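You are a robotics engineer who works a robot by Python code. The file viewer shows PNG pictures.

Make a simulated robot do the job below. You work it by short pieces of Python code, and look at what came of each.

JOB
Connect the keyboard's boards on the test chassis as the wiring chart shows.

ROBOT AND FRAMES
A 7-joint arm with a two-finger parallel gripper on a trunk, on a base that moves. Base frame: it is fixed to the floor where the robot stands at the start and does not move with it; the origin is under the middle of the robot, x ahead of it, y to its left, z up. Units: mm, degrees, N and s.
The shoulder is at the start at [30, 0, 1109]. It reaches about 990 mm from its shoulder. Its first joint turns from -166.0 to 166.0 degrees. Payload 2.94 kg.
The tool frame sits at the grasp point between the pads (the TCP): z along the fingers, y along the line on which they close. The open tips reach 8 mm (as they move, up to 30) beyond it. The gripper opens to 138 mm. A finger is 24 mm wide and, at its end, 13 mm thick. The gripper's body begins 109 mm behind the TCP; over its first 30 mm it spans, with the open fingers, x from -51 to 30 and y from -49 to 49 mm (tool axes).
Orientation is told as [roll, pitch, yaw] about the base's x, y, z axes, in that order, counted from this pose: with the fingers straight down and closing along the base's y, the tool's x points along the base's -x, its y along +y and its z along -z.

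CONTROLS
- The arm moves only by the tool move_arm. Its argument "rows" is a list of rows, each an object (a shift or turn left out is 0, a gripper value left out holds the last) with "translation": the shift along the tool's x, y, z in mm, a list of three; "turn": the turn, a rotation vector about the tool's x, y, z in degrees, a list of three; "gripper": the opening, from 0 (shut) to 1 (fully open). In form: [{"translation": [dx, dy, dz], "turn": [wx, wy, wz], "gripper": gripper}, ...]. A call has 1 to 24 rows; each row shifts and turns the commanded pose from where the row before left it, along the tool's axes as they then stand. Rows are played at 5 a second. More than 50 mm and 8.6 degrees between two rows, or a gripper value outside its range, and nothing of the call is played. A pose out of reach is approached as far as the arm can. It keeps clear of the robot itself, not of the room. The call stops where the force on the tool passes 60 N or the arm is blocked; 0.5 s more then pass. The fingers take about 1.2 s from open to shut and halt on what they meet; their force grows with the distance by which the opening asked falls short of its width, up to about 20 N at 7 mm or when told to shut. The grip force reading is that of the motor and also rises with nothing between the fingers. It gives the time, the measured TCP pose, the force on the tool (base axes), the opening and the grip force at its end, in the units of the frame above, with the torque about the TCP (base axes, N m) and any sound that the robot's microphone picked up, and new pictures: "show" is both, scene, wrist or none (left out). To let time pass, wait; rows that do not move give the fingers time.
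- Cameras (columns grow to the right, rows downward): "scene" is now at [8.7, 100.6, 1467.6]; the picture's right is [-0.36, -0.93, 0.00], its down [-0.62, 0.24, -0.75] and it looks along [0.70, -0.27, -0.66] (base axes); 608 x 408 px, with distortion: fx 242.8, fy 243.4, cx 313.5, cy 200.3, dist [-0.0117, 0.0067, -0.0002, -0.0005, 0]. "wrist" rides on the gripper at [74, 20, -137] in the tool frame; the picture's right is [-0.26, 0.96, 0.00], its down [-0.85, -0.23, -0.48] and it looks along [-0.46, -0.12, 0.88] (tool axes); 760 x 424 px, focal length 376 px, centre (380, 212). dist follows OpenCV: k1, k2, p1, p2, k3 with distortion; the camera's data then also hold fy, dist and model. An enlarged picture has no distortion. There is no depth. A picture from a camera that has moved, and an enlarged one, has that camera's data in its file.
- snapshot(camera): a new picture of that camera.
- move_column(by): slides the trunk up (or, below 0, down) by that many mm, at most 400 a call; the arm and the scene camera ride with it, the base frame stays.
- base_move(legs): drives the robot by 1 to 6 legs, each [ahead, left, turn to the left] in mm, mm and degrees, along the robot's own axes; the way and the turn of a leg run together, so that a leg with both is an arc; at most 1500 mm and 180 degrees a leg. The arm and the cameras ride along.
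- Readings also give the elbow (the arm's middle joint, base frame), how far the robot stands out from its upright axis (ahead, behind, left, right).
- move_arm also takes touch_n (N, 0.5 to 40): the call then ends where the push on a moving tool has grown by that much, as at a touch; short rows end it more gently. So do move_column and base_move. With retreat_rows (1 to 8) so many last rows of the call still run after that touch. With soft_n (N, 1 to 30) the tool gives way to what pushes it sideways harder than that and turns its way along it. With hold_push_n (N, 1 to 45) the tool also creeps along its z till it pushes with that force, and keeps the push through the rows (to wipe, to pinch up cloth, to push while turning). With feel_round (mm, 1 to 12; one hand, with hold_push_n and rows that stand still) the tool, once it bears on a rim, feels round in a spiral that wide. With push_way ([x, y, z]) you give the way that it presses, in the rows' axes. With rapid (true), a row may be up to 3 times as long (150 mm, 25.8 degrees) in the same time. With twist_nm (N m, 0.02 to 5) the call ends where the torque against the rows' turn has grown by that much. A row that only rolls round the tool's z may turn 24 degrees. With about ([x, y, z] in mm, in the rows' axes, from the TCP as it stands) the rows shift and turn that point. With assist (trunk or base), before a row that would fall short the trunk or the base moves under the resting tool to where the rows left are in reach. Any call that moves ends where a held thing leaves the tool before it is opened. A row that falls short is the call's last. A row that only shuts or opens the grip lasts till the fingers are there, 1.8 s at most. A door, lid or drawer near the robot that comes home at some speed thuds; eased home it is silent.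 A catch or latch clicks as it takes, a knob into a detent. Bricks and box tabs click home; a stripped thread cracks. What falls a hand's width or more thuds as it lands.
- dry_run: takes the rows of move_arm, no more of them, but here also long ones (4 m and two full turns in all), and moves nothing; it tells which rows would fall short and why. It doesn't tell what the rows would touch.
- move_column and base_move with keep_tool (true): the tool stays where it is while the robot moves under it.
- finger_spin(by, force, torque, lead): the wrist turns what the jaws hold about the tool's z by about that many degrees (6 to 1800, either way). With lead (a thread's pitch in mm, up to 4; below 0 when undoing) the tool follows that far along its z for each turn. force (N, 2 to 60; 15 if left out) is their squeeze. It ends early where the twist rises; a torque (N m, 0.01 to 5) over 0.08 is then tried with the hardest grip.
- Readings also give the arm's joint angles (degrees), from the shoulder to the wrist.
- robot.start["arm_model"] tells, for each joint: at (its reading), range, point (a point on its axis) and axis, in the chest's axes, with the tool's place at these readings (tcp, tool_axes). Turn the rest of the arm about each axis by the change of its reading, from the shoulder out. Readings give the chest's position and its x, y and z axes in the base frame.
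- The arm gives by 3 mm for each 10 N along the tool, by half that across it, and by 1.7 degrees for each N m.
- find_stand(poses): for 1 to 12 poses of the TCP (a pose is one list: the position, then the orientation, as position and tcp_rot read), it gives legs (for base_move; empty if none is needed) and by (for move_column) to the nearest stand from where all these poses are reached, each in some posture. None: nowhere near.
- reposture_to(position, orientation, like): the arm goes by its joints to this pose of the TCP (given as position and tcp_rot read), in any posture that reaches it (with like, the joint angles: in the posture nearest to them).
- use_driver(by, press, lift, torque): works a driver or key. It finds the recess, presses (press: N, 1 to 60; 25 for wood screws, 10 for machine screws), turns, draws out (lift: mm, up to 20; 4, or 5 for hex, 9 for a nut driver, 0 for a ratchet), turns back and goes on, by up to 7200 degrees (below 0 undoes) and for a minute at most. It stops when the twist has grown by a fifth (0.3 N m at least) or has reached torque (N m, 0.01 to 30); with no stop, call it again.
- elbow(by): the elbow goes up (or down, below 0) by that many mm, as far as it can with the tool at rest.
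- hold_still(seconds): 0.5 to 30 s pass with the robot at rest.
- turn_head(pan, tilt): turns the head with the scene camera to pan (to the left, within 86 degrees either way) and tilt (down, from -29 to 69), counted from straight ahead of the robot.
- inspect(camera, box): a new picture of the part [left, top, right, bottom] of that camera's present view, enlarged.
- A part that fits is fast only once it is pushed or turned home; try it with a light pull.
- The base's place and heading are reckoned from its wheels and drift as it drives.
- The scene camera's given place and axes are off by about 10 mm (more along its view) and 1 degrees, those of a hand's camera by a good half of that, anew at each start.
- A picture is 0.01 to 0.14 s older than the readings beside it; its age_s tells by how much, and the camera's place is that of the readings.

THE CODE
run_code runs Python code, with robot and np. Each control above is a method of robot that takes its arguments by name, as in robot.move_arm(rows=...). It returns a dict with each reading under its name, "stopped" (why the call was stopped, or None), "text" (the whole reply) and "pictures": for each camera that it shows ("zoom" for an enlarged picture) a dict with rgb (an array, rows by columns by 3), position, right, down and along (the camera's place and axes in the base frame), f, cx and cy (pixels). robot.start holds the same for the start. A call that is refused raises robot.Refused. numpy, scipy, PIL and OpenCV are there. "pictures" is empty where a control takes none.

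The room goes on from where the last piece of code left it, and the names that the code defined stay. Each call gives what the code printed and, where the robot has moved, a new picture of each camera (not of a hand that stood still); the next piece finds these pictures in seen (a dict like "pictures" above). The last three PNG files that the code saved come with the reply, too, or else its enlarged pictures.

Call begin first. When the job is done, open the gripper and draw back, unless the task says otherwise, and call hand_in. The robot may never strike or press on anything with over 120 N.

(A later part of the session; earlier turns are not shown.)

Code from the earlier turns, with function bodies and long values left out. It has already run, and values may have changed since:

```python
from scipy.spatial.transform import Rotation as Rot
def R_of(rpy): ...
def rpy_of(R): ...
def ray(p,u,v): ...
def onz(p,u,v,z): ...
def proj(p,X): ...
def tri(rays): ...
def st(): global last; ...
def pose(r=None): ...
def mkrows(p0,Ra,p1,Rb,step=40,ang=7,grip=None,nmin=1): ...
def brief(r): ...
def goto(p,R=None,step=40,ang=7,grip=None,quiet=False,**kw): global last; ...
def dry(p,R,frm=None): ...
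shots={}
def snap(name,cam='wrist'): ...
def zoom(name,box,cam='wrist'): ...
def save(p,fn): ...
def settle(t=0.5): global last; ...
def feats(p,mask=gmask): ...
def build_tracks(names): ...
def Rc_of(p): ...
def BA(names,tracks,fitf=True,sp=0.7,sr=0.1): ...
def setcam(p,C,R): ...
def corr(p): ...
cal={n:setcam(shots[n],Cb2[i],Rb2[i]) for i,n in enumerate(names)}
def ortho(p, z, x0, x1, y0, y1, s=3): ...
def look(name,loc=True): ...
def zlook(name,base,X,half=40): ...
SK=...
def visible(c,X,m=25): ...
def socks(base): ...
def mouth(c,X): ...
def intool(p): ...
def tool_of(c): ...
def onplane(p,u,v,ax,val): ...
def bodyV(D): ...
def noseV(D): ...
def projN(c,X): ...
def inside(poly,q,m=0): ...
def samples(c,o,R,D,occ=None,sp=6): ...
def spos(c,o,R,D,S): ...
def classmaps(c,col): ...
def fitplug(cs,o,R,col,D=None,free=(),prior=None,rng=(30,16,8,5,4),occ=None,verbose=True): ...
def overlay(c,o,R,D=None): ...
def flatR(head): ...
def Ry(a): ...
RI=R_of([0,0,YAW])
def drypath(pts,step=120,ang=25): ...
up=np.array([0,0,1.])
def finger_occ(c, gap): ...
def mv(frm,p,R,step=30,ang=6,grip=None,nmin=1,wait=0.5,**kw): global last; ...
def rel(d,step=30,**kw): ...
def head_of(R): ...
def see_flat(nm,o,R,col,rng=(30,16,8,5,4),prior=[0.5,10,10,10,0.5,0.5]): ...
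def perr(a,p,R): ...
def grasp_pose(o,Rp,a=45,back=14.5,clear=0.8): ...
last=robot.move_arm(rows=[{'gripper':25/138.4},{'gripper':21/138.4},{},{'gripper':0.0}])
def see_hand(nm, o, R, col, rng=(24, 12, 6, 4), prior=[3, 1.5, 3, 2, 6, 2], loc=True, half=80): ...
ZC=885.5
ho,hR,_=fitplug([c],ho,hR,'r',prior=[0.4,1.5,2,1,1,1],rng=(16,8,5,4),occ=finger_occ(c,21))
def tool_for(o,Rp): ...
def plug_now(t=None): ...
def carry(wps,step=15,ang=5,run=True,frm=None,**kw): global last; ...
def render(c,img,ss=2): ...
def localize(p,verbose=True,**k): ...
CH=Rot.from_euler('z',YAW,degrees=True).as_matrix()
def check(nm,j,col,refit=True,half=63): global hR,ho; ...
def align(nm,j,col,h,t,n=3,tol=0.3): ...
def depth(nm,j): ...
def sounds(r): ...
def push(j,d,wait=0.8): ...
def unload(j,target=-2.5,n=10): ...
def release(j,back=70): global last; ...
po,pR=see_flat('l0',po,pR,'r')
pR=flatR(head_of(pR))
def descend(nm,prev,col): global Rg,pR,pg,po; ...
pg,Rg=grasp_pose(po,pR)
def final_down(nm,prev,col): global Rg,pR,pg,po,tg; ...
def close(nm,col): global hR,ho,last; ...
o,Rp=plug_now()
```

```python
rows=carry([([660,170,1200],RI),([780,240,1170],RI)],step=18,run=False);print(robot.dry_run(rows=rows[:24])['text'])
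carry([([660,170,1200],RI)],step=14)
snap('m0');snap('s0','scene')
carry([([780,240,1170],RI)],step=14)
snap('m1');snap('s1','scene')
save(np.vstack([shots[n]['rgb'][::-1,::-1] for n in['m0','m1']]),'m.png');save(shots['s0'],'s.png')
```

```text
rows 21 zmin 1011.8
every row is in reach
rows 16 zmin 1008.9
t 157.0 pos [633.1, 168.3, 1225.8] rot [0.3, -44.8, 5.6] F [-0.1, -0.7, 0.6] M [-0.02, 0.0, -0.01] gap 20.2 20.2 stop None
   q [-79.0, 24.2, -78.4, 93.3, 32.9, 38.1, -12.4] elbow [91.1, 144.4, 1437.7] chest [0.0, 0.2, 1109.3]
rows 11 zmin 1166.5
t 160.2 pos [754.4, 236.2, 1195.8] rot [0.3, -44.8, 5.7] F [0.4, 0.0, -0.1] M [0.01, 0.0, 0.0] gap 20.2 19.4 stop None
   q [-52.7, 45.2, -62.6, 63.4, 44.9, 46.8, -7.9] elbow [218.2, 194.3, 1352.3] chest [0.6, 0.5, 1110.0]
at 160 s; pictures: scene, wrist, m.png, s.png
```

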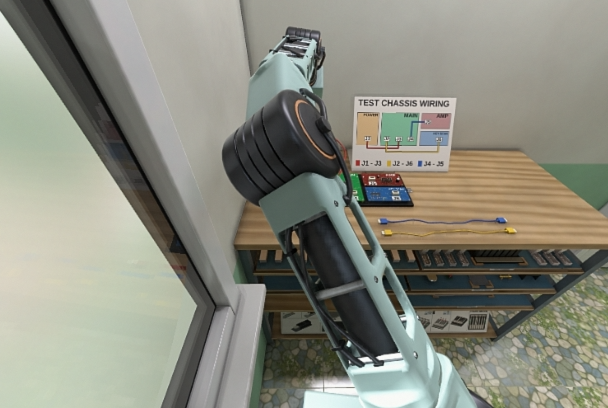

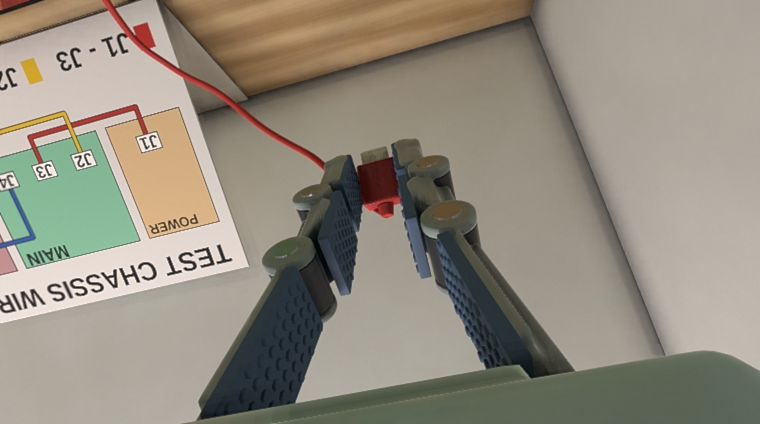

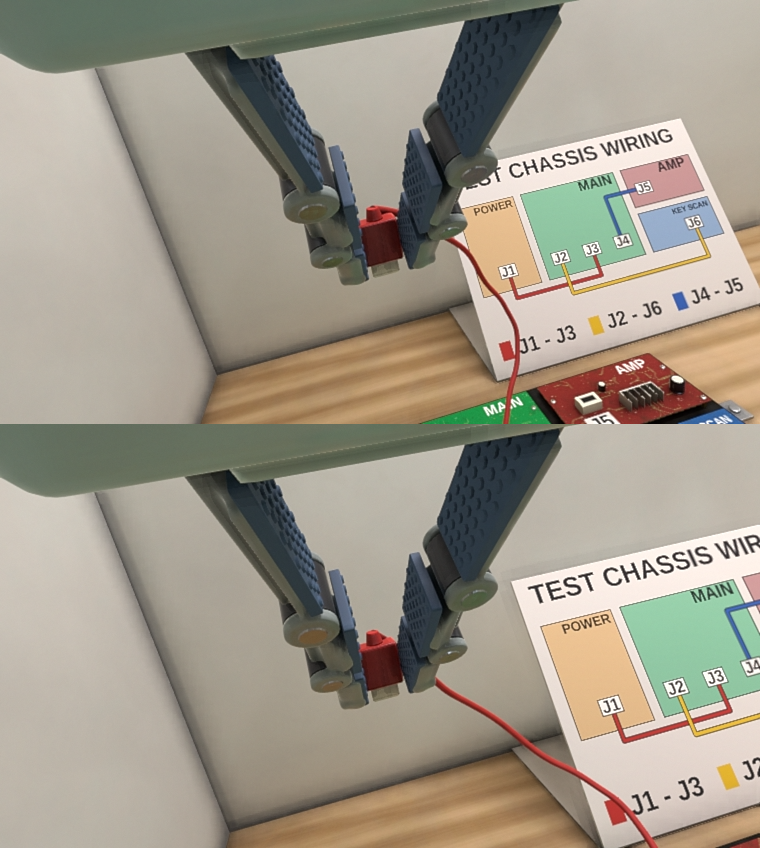

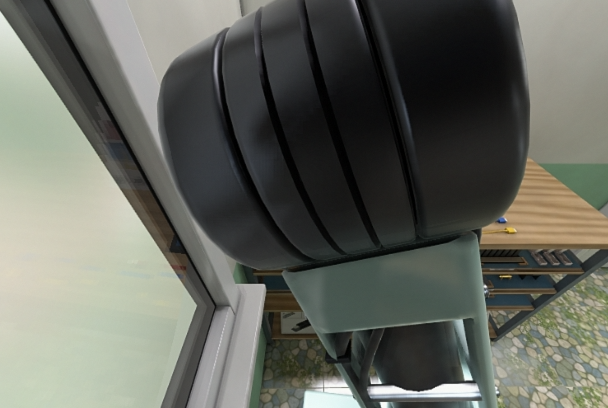

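```python
rows=carry([([850,270,1060],RI),([850,275,1000],RI)],step=14,run=False);print(robot.dry_run(rows=rows[:24])['text'])
carry([([850,270,1060],RI),([850,275,1000],RI)],step=12)
snap('m0')
if last['elbow'][1]<270:
    carry([([690,284,975],RI)],step=12)
snap('m1')
save(np.vstack([shots[n]['rgb'][::-1,::-1] for n in['m0','m1']]),'m.png')
```

```text
rows 15 zmin 996.5
every row is in reach
rows 18 zmin 996.5
t 164.6 pos [823.3, 272.7, 1023.9] rot [0.4, -44.7, 5.1] F [-0.1, 0.4, -0.3] M [0.02, -0.03, 0.01] gap 20.2 19.9 stop None
   q [-44.4, 63.7, -54.3, 53.9, 51.0, 36.1, -4.5] elbow [286.5, 212.5, 1254.1] chest [0.2, -0.9, 1108.3]
rows 14 zmin 971.5
t 168.3 pos [666.5, 283.0, 1003.2] rot [-0.2, -44.4, 5.6] F [0.5, -0.2, 0.1] M [0.0, -0.03, -0.05] gap 20.2 19.6 stop None
   q [-67.0, 45.1, -52.7, 96.1, 51.8, 15.8, -14.1] elbow [160.2, 237.0, 1351.5] chest [0.1, 0.7, 1110.3]
at 168 s; pictures: scene, wrist, m.png
```

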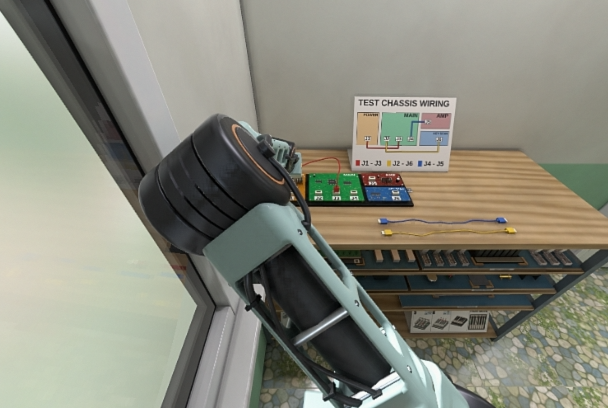

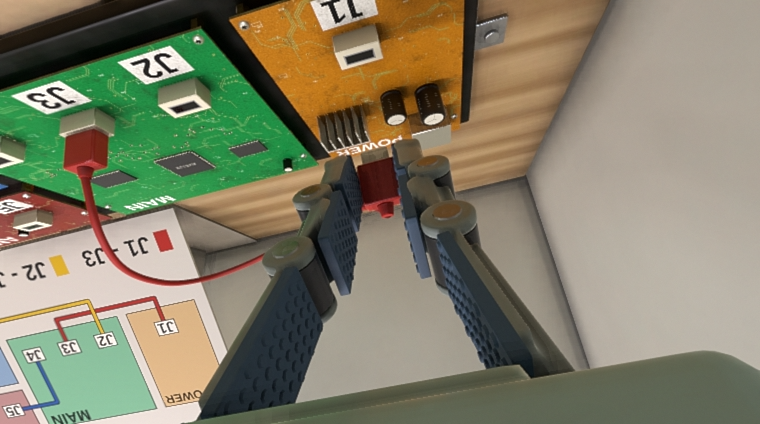

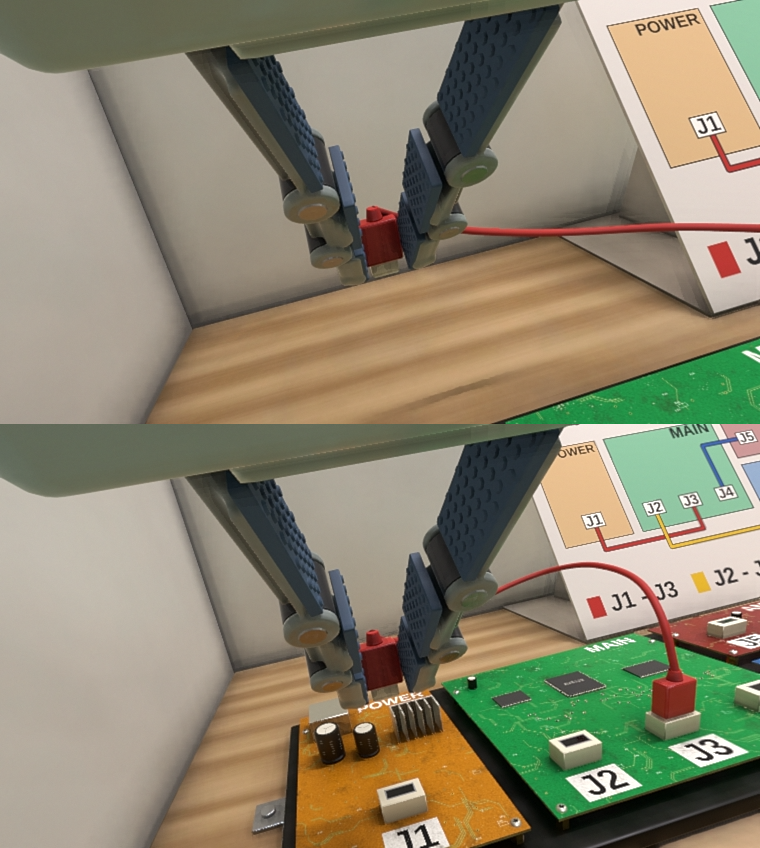

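```python
print(last['stands out'])
s=seen['scene']
# wall line on the bench top, and rays to the window frame's edge
for uv in [(234,246),(261,150)]: print(onz(s,*uv,880))
for uv in [(225,285),(130,60),(265,286)]: print(ray(s,*uv))
print(onz(cal['f2'],540,100,880))
r=robot.elbow(by=30);last=r;brief(r);print(r['stands out'])
```

```text
[696.0, 283.0, 324.0, 283.0]
[479.97 432.2  880.  ]
[1092.03  504.23  880.  ]
(array([  16.3,  143.5, 1472.2]), array([ 0.45,  0.37, -0.81]))
(array([  16.3,  143.5, 1472.2]), array([ 0.77,  0.62, -0.14]))
(array([  16.3,  143.5, 1472.2]), array([ 0.48,  0.23, -0.85]))
[ 523.68 -272.73  880.  ]
t 169.6 pos [666.9, 282.6, 1003.9] rot [-0.2, -44.4, 5.5] F [-0.7, 0.2, 0.1] M [-0.05, 0.02, 0.0] gap 20.2 20.4 stop None
   q [-57.3, 38.6, -37.0, 96.1, 8.7, 10.9, 21.7] elbow [179.4, 195.9, 1373.4] chest [0.4, 0.1, 1108.5]
[697.0, 283.0, 324.0, 283.0]
at 170 s; pictures: scene, wrist
```

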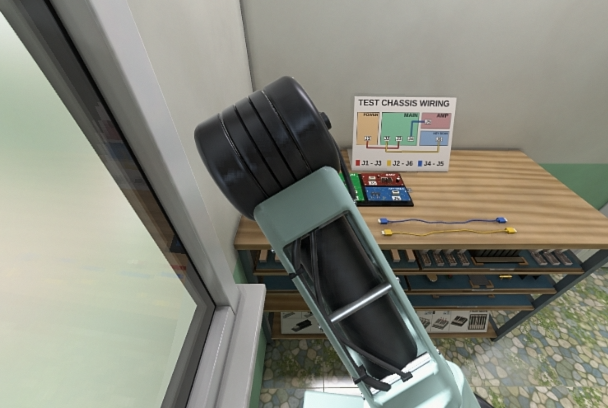

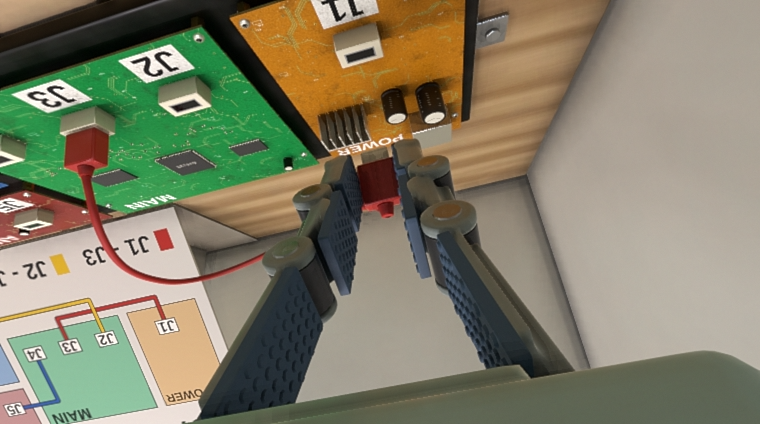

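```python
carry([(SK['J1']+[0,0,40],RI),(SK['J1']+[0,0,16],RI)],step=8)
t=check('n0','J1','r')
t=align('n1','J1','r',2,t,n=1)
```

```text
rows 7 zmin 926.6
t 172.0 pos [656.9, 282.9, 954.4] rot [-0.1, -45.0, 5.9] F [0.0, -0.1, -0.3] M [0.0, -0.01, 0.04] gap 20.2 20.4 stop None
   q [-56.8, 42.2, -35.0, 99.4, 9.8, 3.6, 22.3] elbow [186.7, 208.4, 1359.3] chest [0.3, 0.3, 1108.5]
localize n 107 inl 104 d [-0.03  0.16  0.22 -0.03  0.06  0.03]
fit n 87 med 0.49 inl 0.87 dx [ 0.07 -0.07  0.12  0.18  0.61 -0.46] {}
tip-mouth (chassis axes) [-1.65 -0.95  6.73] rot err [-0.19 -0.23  0.3 ]
localize n 97 inl 94 d [-0.27 -1.54  0.01  0.03  0.11  0.03]
tip-mouth (chassis axes) [-0.24  0.39  2.5 ] rot err [ 0.28 -0.2  -0.18]
t 173.5 pos [659.2, 284.6, 950.8] rot [0.5, -45.0, 5.1] F [0.0, 0.7, -0.1] M [0.02, 0.02, 0.03] gap 20.2 19.9 stop None
   q [-56.6, 42.8, -34.8, 99.1, 10.3, 3.3, 22.7] elbow [191.5, 210.3, 1357.2] chest [0.3, 0.3, 1108.5]
at 174 s; pictures: scene, wrist, m.png
```

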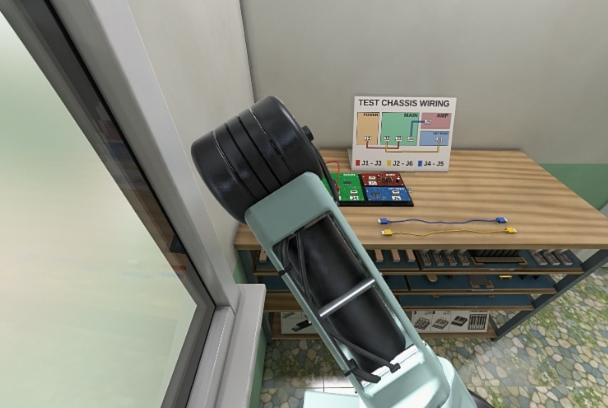

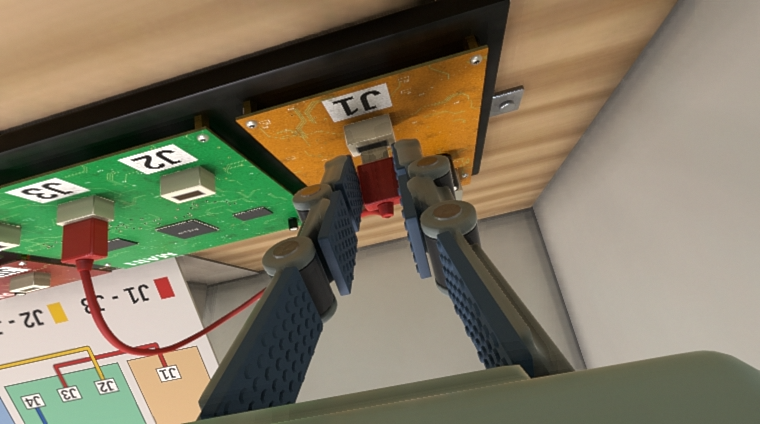

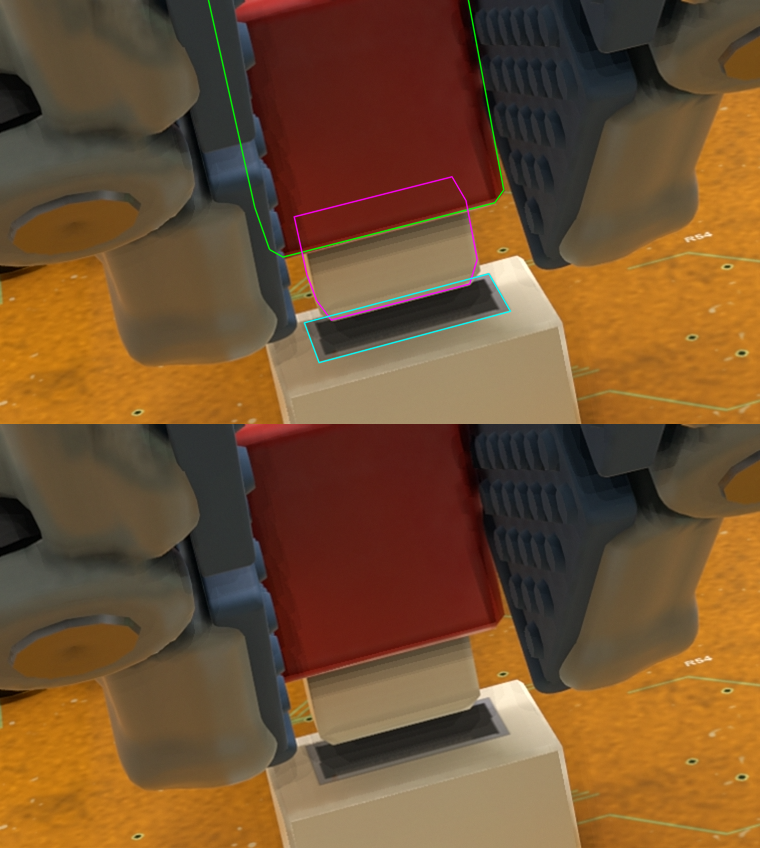

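```python
def insert(j,col,nm):
    e,_=depth('tmp',j); seated=0
    for i in range(22):
        F_=CH.T@last['force']
        if e[2]>-1.2 and F_[2]<2.5: lat=np.clip(-0.6*e[:2],-0.6,0.6)
        else: lat=np.clip(F_[:2]*0.12,-0.5,0.5)
        e0=e; e=push(j,[*lat,-1.5])
        Fz=last['force'][2]
        if e[2]>-1.5 and Fz>6: print('on the rim');break
        if e[2]<-7.6 and abs(e[2]-e0[2])<0.15 and Fz>11: print('seated');break
        if Fz>18: print('force');break
    return check(nm,j,col)
t=insert('J1','r','n2')
```

```text
F [ 0.34 -0.64  0.1 ] M [-0.01, -0.01, 0.02] tip [ 0.77 -0.03  1.16] rot [ 0.28 -0.1  -0.18] gap 20.2 [] []
F [0.54 0.35 1.5 ] M [0.02, -0.04, 0.01] tip [ 0.02  0.02 -0.2 ] rot [ 0.29 -0.2  -0.2 ] gap 20.2 [] []
F [-0.15  0.52  3.1 ] M [-0.01, -0.06, 0.01] tip [-0.04  0.07 -1.37] rot [ 0.35 -0.33 -0.16] gap 20.2 [] []
F [-0.28  1.23  5.2 ] M [0.02, -0.17, -0.02] tip [-0.02  0.1  -1.86] rot [ 0.39 -0.5  -0.16] gap 20.2 [] []
F [-0.5   0.05  6.2 ] M [0.0, -0.13, 0.02] tip [-0.01  0.11 -1.93] rot [ 0.4  -0.53 -0.16] gap 20.2 [] []
F [0.29 1.98 6.1 ] M [0.02, -0.17, 0.02] tip [ 0.08  0.08 -2.29] rot [ 0.52 -0.8  -0.09] gap 20.2 [] []
F [-1.03 -1.31  7.7 ] M [0.02, -0.17, 0.0] tip [ 0.04  0.12 -3.27] rot [ 0.44 -0.7  -0.18] gap 20.2 [] []
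F [1.2  0.99 7.8 ] M [0.04, -0.27, 0.07] tip [-0.02  0.08 -3.6 ] rot [ 0.6  -0.96 -0.07] gap 20.2 [] []
F [-1.76 -0.54 11.6 ] M [0.01, -0.24, -0.01] tip [ 0.06  0.08 -4.19] rot [ 0.53 -1.03 -0.19] gap 20.2 [] []
F [ 1.26 -0.52  8.  ] M [0.01, -0.22, 0.01] tip [ 0.09  0.15 -7.57] rot [ 0.51 -0.98 -0.21] gap 20.2 ['heard: snap'] []
F [ 0.31 -0.93  8.8 ] M [0.0, -0.24, 0.02] tip [ 0.1   0.14 -8.08] rot [ 0.49 -0.99 -0.2 ] gap 20.2 [] []
F [-1.09  1.21 10.2 ] M [-0.04, -0.21, 0.0] tip [ 0.    0.19 -8.07] rot [ 0.48 -0.92 -0.16] gap 20.2 [] []
F [-0.02 -0.2  14.3 ] M [-0.04, -0.3, 0.02] tip [ 0.11  0.16 -8.11] rot [ 0.54 -1.36 -0.21] gap 20.2 [] []
seated
localize n 85 inl 82 d [-0.38 -0.5   0.82 -0.01  0.05  0.  ]
fit n 45 med 0.48 inl 0.96 dx [ 0.01 -0.01 -0.02  0.21  0.   -0.18] {}
tip-mouth (chassis axes) [ 0.11  0.17 -8.11] rot err [ 0.54 -1.36 -0.2 ]
at 194 s; pictures: scene, wrist, m.png
```

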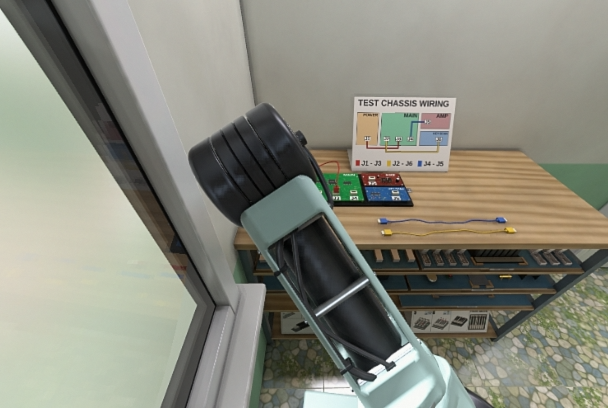

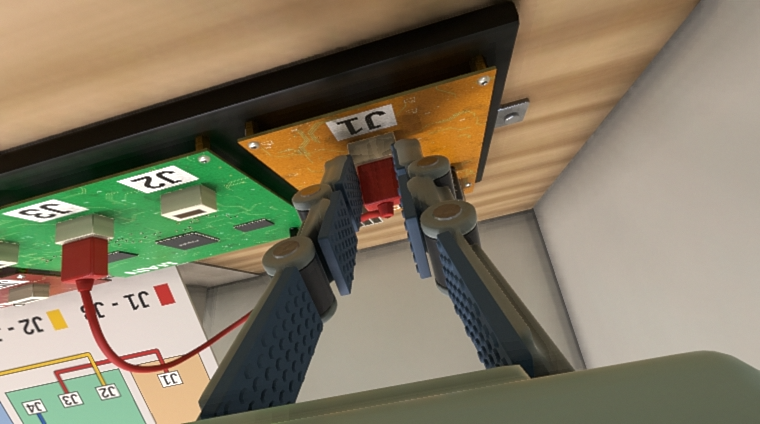

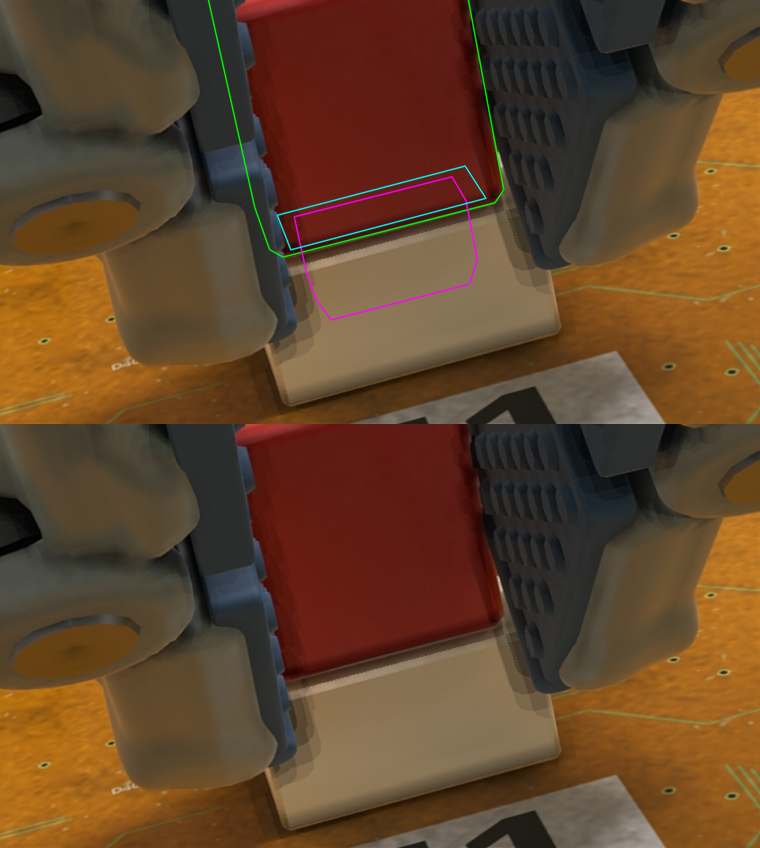

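```python
unload('J1',target=-2)
release('J1',back=60)
look('o0');zlook('o0z','o0',SK['J1']+[0,0,8],63);save(shots['o0z']['rgb'][::-1,::-1].copy(),'m.png')
goto([600,200,1060],[0,-25,5],step=20)
goto([570,40,1080],[0,-5,5],step=25);
goto([570,-60,1080],[0,0,5],step=25,grip=0.8);brief(settle())
zoom('s1',[250,130,450,250],'scene');save(shots['s1'],'s.png')
```

```text
F [-1.03 -0.3  11.5 ] M [-0.02, -0.2, -0.02] tip [-0.02  0.22 -8.06] rot [ 0.48 -1.01 -0.17] gap 20.2 [] []
F [ 2.27 -0.42  5.4 ] M [-0.01, -0.16, 0.03] tip [ 0.    0.17 -8.12] rot [ 0.42 -0.73 -0.16] gap 20.2 [] []
F [2.72 1.15 2.7 ] M [0.02, -0.14, 0.0] tip [-0.    0.15 -8.11] rot [ 0.42 -0.61 -0.08] gap 20.2 [] []
F [0.13 0.29 3.2 ] M [-0.01, -0.08, 0.0] tip [ 0.05  0.16 -8.16] rot [ 0.3  -0.39 -0.21] gap 20.2 [] []
F [0.38 0.87 0.5 ] M [-0.02, -0.08, -0.02] tip [ 0.05  0.15 -8.17] rot [ 0.27 -0.28 -0.21] gap 20.2 [] []
F [-0.91 -0.01 -2.1 ] M [0.02, 0.02, -0.03] tip [ 0.08  0.15 -8.19] rot [ 0.22 -0.04 -0.23] gap 20.2 [] []
F [-1.  -0.  -0.3] M [0.0, 0.01, -0.01] tip [ 0.08  0.16 -8.17] rot [ 0.24 -0.13 -0.23] gap 20.2 [] []
[]
t 206.5 pos [660.2, 284.7, 940.6] rot [0.5, -45.1, 5.2] F [-0.2, -0.6, -0.3] M [-0.01, 0.03, 0.0] gap 32.1 0.0 stop None
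   q [-56.1, 43.9, -34.2, 99.1, 10.6, 2.3, 22.9] elbow [199.8, 212.3, 1349.4] chest [-0.3, -0.3, 1110.2]
None []
t 209.8 pos [616.8, 279.4, 982.5] rot [0.5, -45.1, 5.1] F [0.5, 0.5, 1.0] M [-0.01, 0.03, 0.03] gap 32.1 0.1 stop None
   q [-65.5, 36.5, -41.5, 107.0, 10.2, 3.9, 23.4] elbow [145.6, 205.2, 1383.9] chest [-0.3, -0.3, 1110.2]
localize n 99 inl 91 d [-0.09 -0.36  0.9  -0.02  0.02  0.02]
t 211.5 pos [598.1, 200.5, 1059.4] rot [0.0, -24.9, 4.9] F [-0.8, 0.0, -0.3] M [-0.01, 0.03, 0.03] gap 32.1 0.0 stop None
   q [-47.4, 24.4, -32.2, 94.8, 9.9, 40.2, 9.2] elbow [162.7, 116.9, 1427.0] chest [-0.3, -0.2, 1110.2]
t 213.3 pos [572.2, 40.8, 1083.2] rot [0.0, -4.9, 5.3] F [-0.2, 0.4, 0.1] M [-0.06, 0.05, 0.0] gap 32.1 0.1 stop None
   q [-25.6, 26.2, -30.2, 83.5, 14.4, 69.1, -11.4] elbow [204.9, 64.4, 1418.0] chest [-0.3, -0.1, 1110.2]
t 214.8 pos [568.5, -61.4, 1078.0] rot [-0.2, 0.2, 4.9] F [1.0, -1.0, -0.3] M [0.01, -0.02, 0.01] gap 110.4 0.1 stop None
   q [-15.0, 30.6, -32.4, 78.5, 16.3, 75.6, -22.7] elbow [236.0, 35.4, 1404.5] chest [0.1, 0.0, 1111.0]
t 215.3 pos [568.5, -61.4, 1078.3] rot [-0.3, 0.1, 4.9] F [0.1, -0.6, 0.2] M [0.02, 0.02, 0.0] gap 110.4 0.0 stop None
   q [-15.1, 30.6, -32.5, 78.5, 16.2, 75.5, -22.5] elbow [234.7, 37.3, 1405.9] chest [-0.0, -0.1, 1111.0]
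at 215 s; pictures: scene, wrist, m.png, s.png
```

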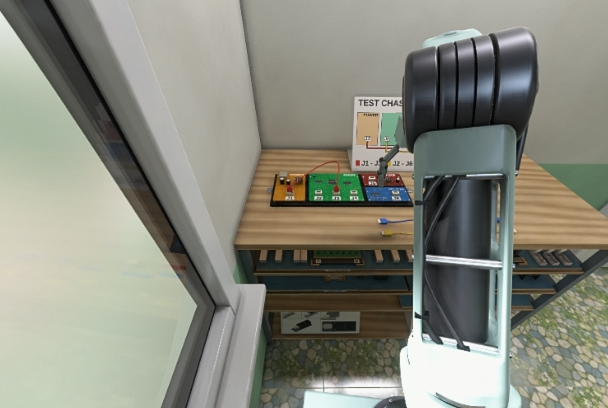

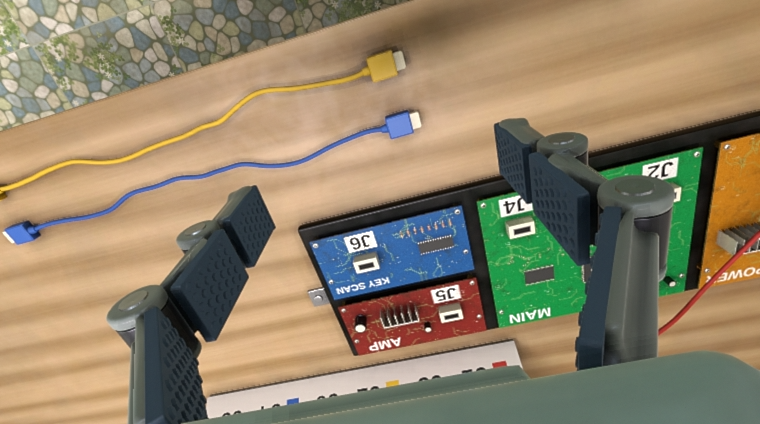

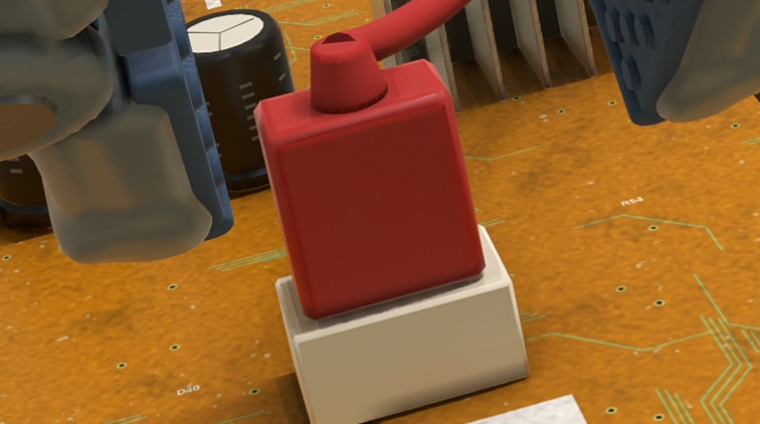

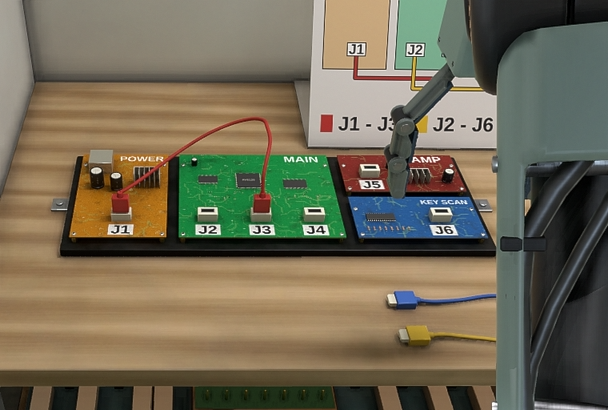

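```python
look('p0');zlook('p0z','p0',[595,-45,885],63)
po,pR,_=fitplug([cal['p0z']],[594,-35,ZC],flatR(95.5),'b',prior=[0.3,10,10,10,0.5,0.5],rng=(45,30,16,8,5,4));print(po,head_of(pR))
save(overlay(cal['p0z'],po,pR),'s.png')
pR=flatR(head_of(pR));po[2]=ZC
pg,Rg=grasp_pose(po,pR);print(pg,rpy_of(Rg))
drypath([(pg+110*up,Rg),(pg,Rg)])
goto(pg+110*up,Rg,grip=30/138.4,step=20,ang=6);settle()
goto(pg+40*up,Rg,step=12,quiet=True);brief(settle())
po,pR=see_flat('p1',po,pR,'b');print(po,head_of(pR));pR=flatR(head_of(pR));po[2]=ZC
pg,Rg=grasp_pose(po,pR); print(perr(tool_of(cal['p1']),pg,Rg))
```

```text
localize n 118 inl 116 d [-0.21  0.05 -0.58  0.01  0.04 -0.07]
fit n 104 med 0.42 inl 0.94 dx [-0.03 -0.87 -0.35  0.8   0.03 -0.09] {}
[593.17 -35.43 885.47] 96.30286691359265
[596.12 -62.14 910.34] [  0.   45.  -83.7]
5 every row is in reach
t 219.1 pos [598.3, -60.3, 1020.2] rot [0.5, 45.5, -83.5] F [-0.7, 0.1, -0.5] M [0.05, 0.01, -0.02] gap 30.0 0.0 stop None
   q [9.3, 54.2, -29.0, 60.7, 57.7, 102.4, 45.7] elbow [331.5, -68.3, 1298.0] chest [-0.0, 0.0, 1111.4]
t 221.7 pos [595.1, -62.0, 950.4] rot [-0.4, 45.0, -83.9] F [0.2, 0.2, -0.2] M [0.0, 0.01, -0.02] gap 30.0 0.1 stop None
   q [8.5, 59.1, -29.4, 63.7, 58.6, 97.5, 40.6] elbow [347.2, -64.7, 1270.1] chest [-0.0, -0.1, 1110.8]
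localize n 148 inl 135 d [ 0.05 -0.62  0.03  0.04 -0.    0.08]
fit n 102 med 0.45 inl 0.88 dx [-0.25 -0.06  0.07 -0.22 -0.01  0.1 ] {}
[593.1  -35.37 885.25] 96.07931120293601
(array([-0.86,  0.53, 40.68]), array([-0.11,  0.16,  0.16]))
at 222 s; pictures: scene, wrist, s.png, m.png
```

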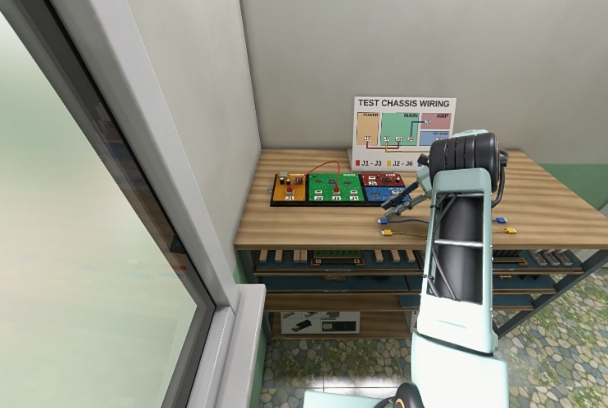

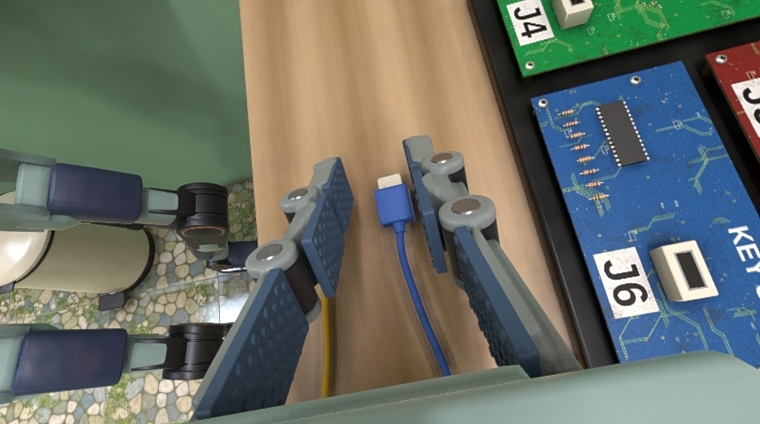

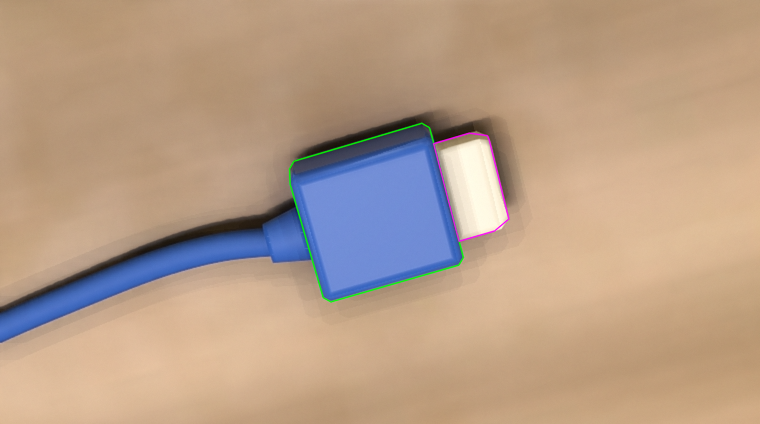

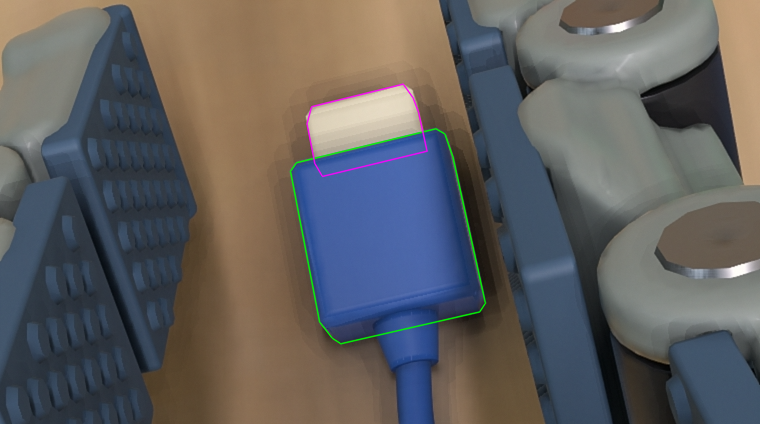

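```python
descend('p2','p1','b')
final_down('p3','p2','b')
e=perr(tg,pg,Rg)[0]
if abs(last['force'][2])<2 and np.abs(e).max()<1.8: close('p4','b')
```

```text
t 224.1 pos [595.1, -62.5, 914.5] rot [0.3, 44.9, -83.4] F [0.9, -0.1, 0.7] M [0.01, 0.01, -0.04] gap 30.0 0.1 stop None
   q [9.0, 61.9, -28.3, 64.1, 59.1, 94.7, 38.2] elbow [357.4, -69.0, 1255.4] chest [-0.0, -0.1, 1110.8]
localize n 89 inl 79 d [ 0.23  0.63 -0.02  0.06 -0.02 -0.02]
fit n 144 med 0.5 inl 0.78 dx [-0.65 -0.07  0.16 -0.05  0.01  0.37] {}
[593.02 -35.22 884.85] 96.02964246925075
(array([ 0.39, -0.06,  5.64]), array([ 0.02, -0.28,  0.24]))
t 225.8 pos [595.8, -62.9, 910.6] rot [0.4, 45.0, -83.4] F [-0.3, 0.5, 0.3] M [0.02, -0.01, -0.02] gap 30.0 0.0 stop None
   q [9.1, 62.3, -28.1, 64.0, 59.2, 94.3, 38.0] elbow [353.2, -68.1, 1252.1] chest [-0.0, -0.1, 1110.8]
localize n 80 inl 70 d [-0.03  0.1  -0.68 -0.02  0.05 -0.04]
fit n 148 med 0.8 inl 0.72 dx [-0.13  0.17 -0.33 -0.02 -0.01  0.14] {}
[593.22 -35.53 885.37] (array([0.2 , 0.2 , 0.19]), array([ 0.04, -0.34,  0.27]))
t 228.2 pos [595.7, -62.9, 910.7] rot [0.3, 45.1, -83.5] F [-0.1, -0.1, 0.8] M [0.03, 0.02, 0.01] gap 19.7 19.7 stop None
   q [9.1, 62.3, -28.1, 64.0, 59.2, 94.3, 38.0] elbow [353.2, -68.1, 1252.1] chest [-0.0, -0.1, 1110.8]
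expected [ 1.17  0.   36.58]
localize n 79 inl 69 d [-0.02  0.05 -0.66 -0.02  0.06 -0.04]
fit n 73 med 0.39 inl 0.9 dx [-0.08  0.02  0.05 -0.04 -0.17 -0.03] {}
in hand [ 1.15  0.02 36.67] [-0.05 44.82 -0.01]
at 228 s; pictures: scene, wrist, m.png
```

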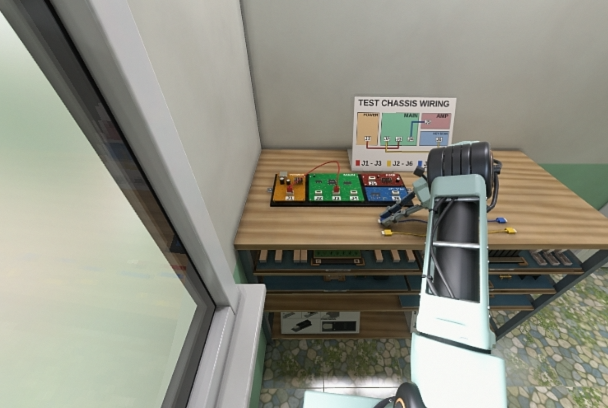

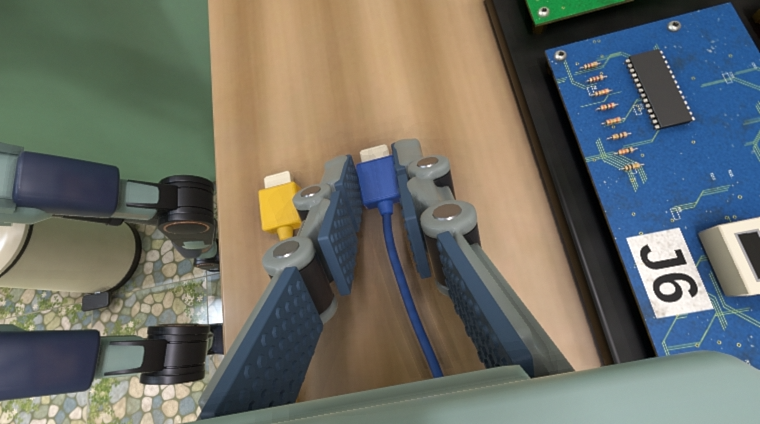

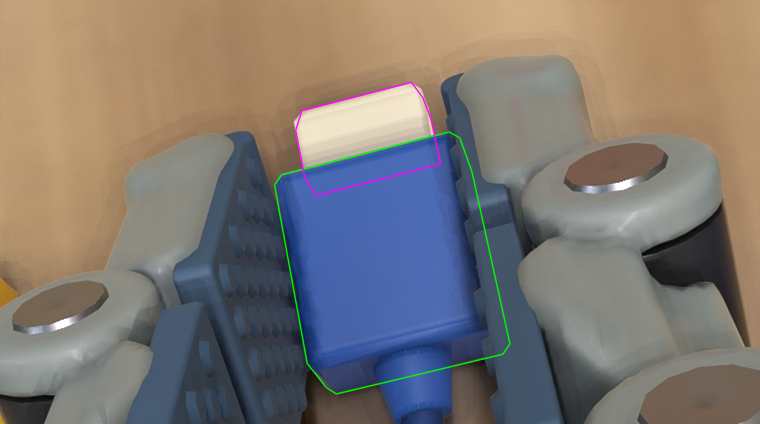

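```python
o,Rp=plug_now()
wp=[(o+[5,-8,50],Rp),([660,-60,980],RI)]
rows=carry(wp,ang=6.2,run=False);print(robot.dry_run(rows=rows[:24])['text'])
carry(wp,ang=5.5)
snap('m0')
carry([(SK['J5']+[0,0,60],RI)],step=10)
snap('m1')
save(np.vstack([shots[n]['rgb'][::-1,::-1] for n in['m0','m1']]),'m.png')
zoom('s1',[330,130,550,260],'scene');save(shots['s1'],'s.png')
```

```text
rows 24 zmin 893.4
every row is in reach
rows 26 zmin 893.4
t 234.9 pos [635.7, -61.7, 1005.8] rot [-0.1, -44.6, 5.4] F [0.6, 0.8, 0.2] M [0.03, 0.0, -0.01] gap 19.7 19.6 stop None
   q [11.1, 20.8, 0.3, 116.5, 94.2, 11.1, -106.0] elbow [185.6, -29.1, 1434.8] chest [-0.2, 0.0, 1108.9]
rows 15 zmin 971.1
t 239.0 pos [778.9, -26.1, 1003.3] rot [-0.1, -45.0, 5.2] F [-0.4, 0.5, 0.1] M [0.0, -0.01, -0.03] gap 19.7 20.0 stop None
   q [-7.3, 40.2, -17.5, 86.2, 61.9, 18.2, -60.7] elbow [286.5, 23.1, 1362.8] chest [-0.2, 0.0, 1108.9]
at 239 s; pictures: scene, wrist, m.png, s.png
```

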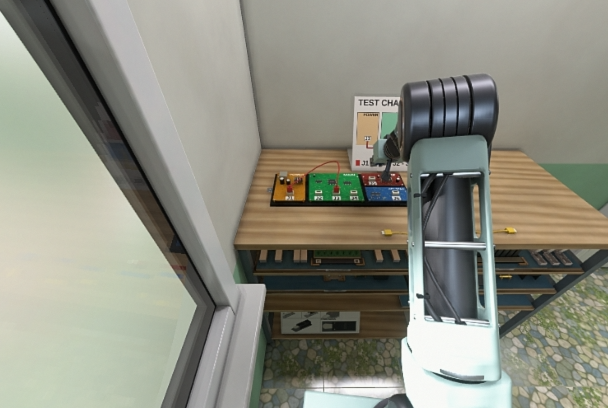

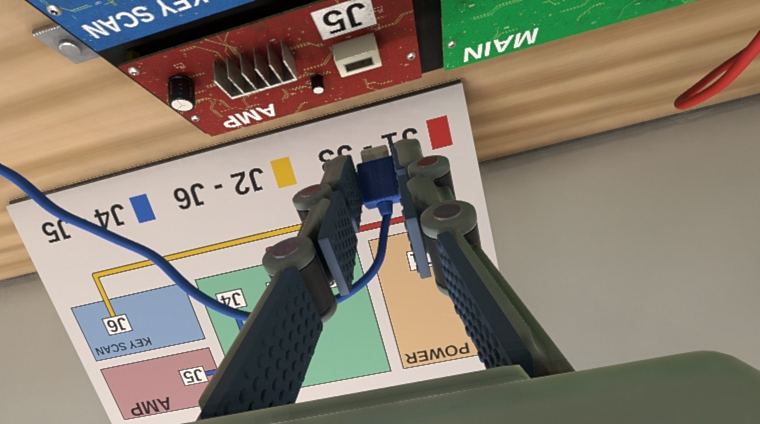

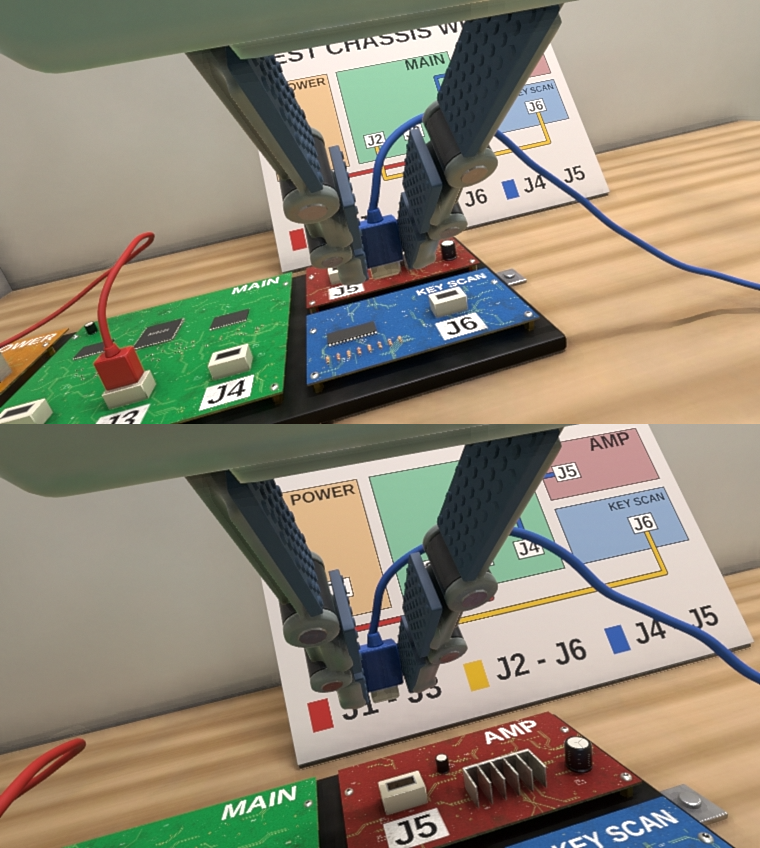

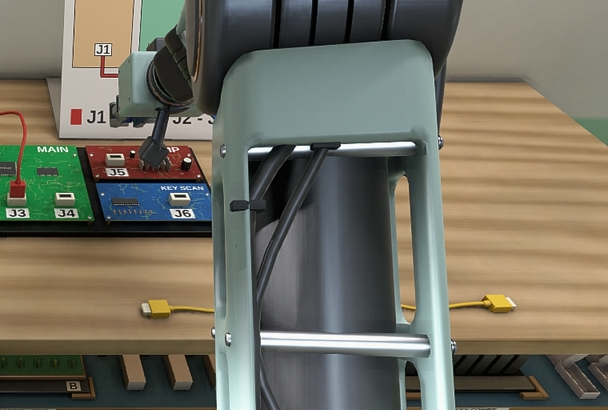

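```python
carry([(SK['J5']+[0,0,16],RI)],step=8)
t=check('q0','J5','b')
t=align('q1','J5','b',2,t,n=1)
```

```text
rows 6 zmin 927.1
t 241.1 pos [780.1, -25.6, 955.6] rot [-0.1, -45.0, 5.9] F [0.0, -0.2, 0.0] M [0.03, 0.0, 0.01] gap 19.7 20.0 stop None
   q [-1.7, 43.6, -9.3, 87.2, 70.7, 12.8, -73.3] elbow [302.5, 5.2, 1347.8] chest [-0.2, 0.0, 1108.3]
localize n 161 inl 148 d [-1.   -0.39  0.37 -0.12  0.01  0.  ]
fit n 91 med 0.5 inl 0.87 dx [ 0.05  0.18 -0.09 -0.12  0.82  0.23] {}
tip-mouth (chassis axes) [-1.11 -0.11  6.16] rot err [-0.01 -0.13  0.29]
localize n 169 inl 157 d [-0.5   0.5  -0.04 -0.01 -0.   -0.02]
tip-mouth (chassis axes) [ 0.91 -0.01  3.08] rot err [-0.02  0.35 -0.2 ]
t 242.5 pos [783.4, -26.3, 951.5] rot [-0.1, -44.6, 5.2] F [0.9, 1.0, 0.0] M [0.02, -0.01, -0.03] gap 19.7 19.3 stop None
   q [-3.3, 44.4, -11.3, 86.2, 69.3, 13.6, -70.4] elbow [307.5, 7.9, 1342.5] chest [-0.2, 0.0, 1108.3]
at 242 s; pictures: scene, wrist, m.png
```

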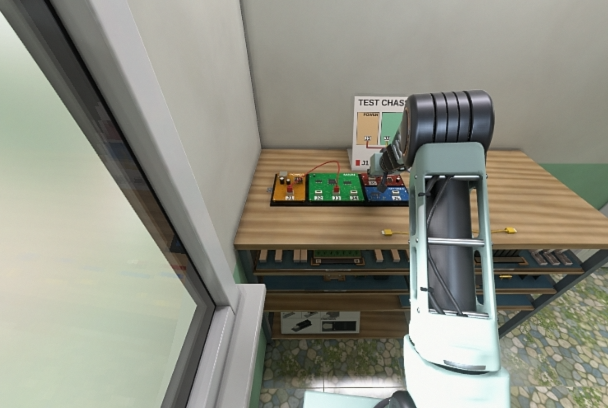

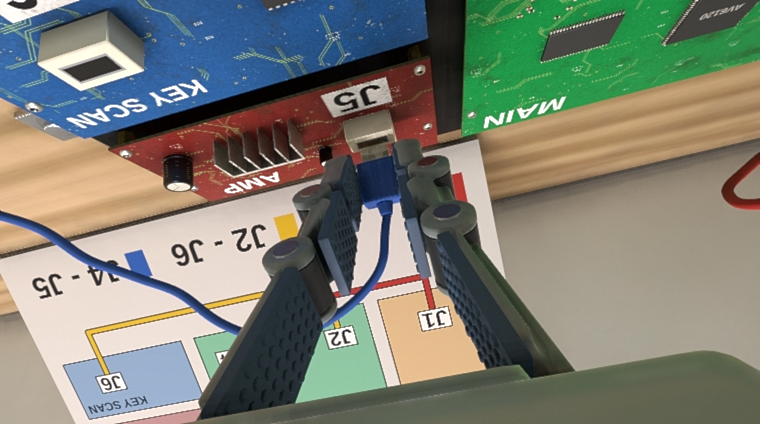

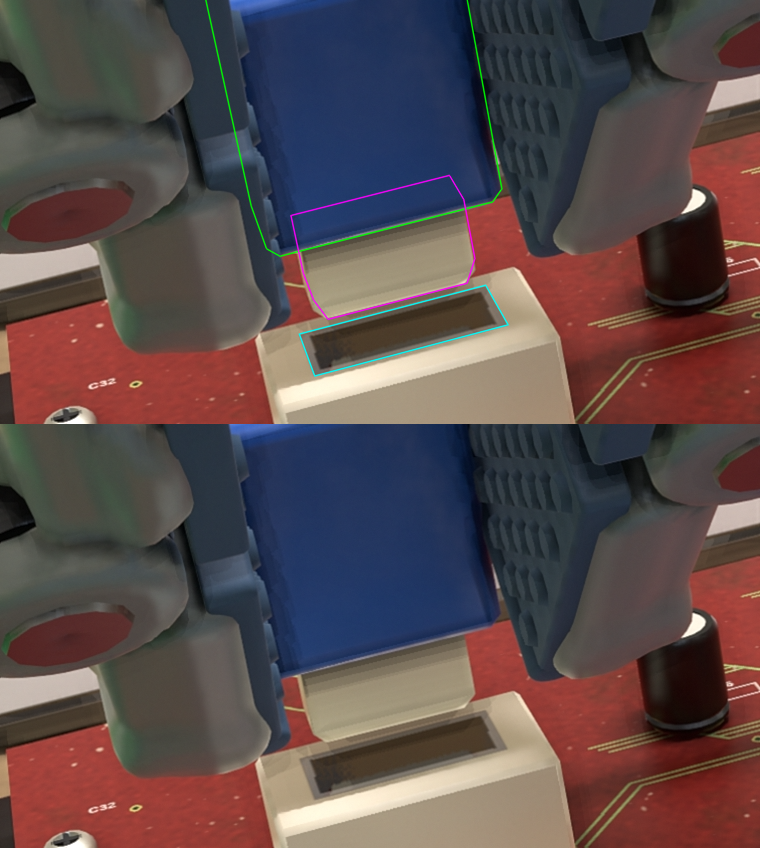

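```python
t=insert('J5','b','q2')
```

```text
F [-0.16  0.42 -0.7 ] M [-0.01, -0.01, 0.02] tip [-0.04 -0.89  1.6 ] rot [-0.03  0.33 -0.21] gap 19.7 [] []
F [-2.05 -0.41  0.1 ] M [0.03, 0.03, 0.0] tip [ 0.25 -0.04  0.3 ] rot [-0.06  0.43 -0.24] gap 19.7 [] []
F [ 0.07 -0.31  0.7 ] M [0.02, -0.04, -0.02] tip [ 0.17 -0.01 -0.3 ] rot [-0.03  0.25 -0.2 ] gap 19.7 [] []
F [0.12 0.19 2.1 ] M [0.0, -0.07, -0.03] tip [ 0.17  0.42 -1.4 ] rot [-0.08  0.18 -0.25] gap 19.7 [] []
F [-0.25 -0.48  3.8 ] M [-0.01, -0.08, 0.01] tip [ 0.15  0.5  -1.6 ] rot [-0.01  0.14 -0.23] gap 19.7 [] []
F [ 1.6  -1.16  5.4 ] M [-0.02, -0.18, -0.04] tip [ 0.17  0.52 -2.  ] rot [ 0.   -0.15 -0.25] gap 19.7 [] []
F [-0.5  -1.06  7.9 ] M [0.0, -0.18, -0.03] tip [ 0.22  0.47 -2.27] rot [ 0.04 -0.12 -0.25] gap 19.7 [] []
F [-1.25 -1.49  7.9 ] M [0.02, -0.16, -0.02] tip [ 0.23  0.11 -3.22] rot [-0.06 -0.19 -0.29] gap 19.7 [] []
F [ 0.12 -0.82  8.9 ] M [0.03, -0.23, -0.01] tip [ 0.18  0.1  -3.83] rot [ 0.03 -0.4  -0.25] gap 19.7 [] []
F [ 1.45 -0.64  6.8 ] M [0.02, -0.22, -0.01] tip [ 0.09  0.12 -6.85] rot [ 0.02 -0.27 -0.26] gap 19.7 [] ['heard: snap']
F [-1.55 -0.45  7.3 ] M [0.01, -0.16, 0.0] tip [ 0.12  0.08 -7.78] rot [-0.   -0.19 -0.26] gap 19.7 [] []
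F [-1.87 -0.63 11.3 ] M [0.0, -0.24, 0.03] tip [ 0.14  0.09 -8.02] rot [-0.   -0.36 -0.29] gap 19.7 [] []
F [ 1.  -1.1 10.5] M [-0.04, -0.3, -0.02] tip [ 0.04  0.16 -8.05] rot [-0.08 -0.52 -0.23] gap 19.7 [] []
F [-3.41  1.13 14.  ] M [-0.03, -0.27, 0.01] tip [ 0.1   0.13 -8.08] rot [ 0.01 -0.6  -0.14] gap 19.7 [] []
seated
localize n 163 inl 142 d [-0.44 -0.18  0.97 -0.04  0.05 -0.06]
fit n 47 med 0.01 inl 0.96 dx [-0.01  0.1  -0.12  0.17 -0.01  0.02] {}
tip-mouth (chassis axes) [ 0.11  0.14 -8.08] rot err [ 0.01 -0.61 -0.13]
at 264 s; pictures: scene, wrist, m.png
```

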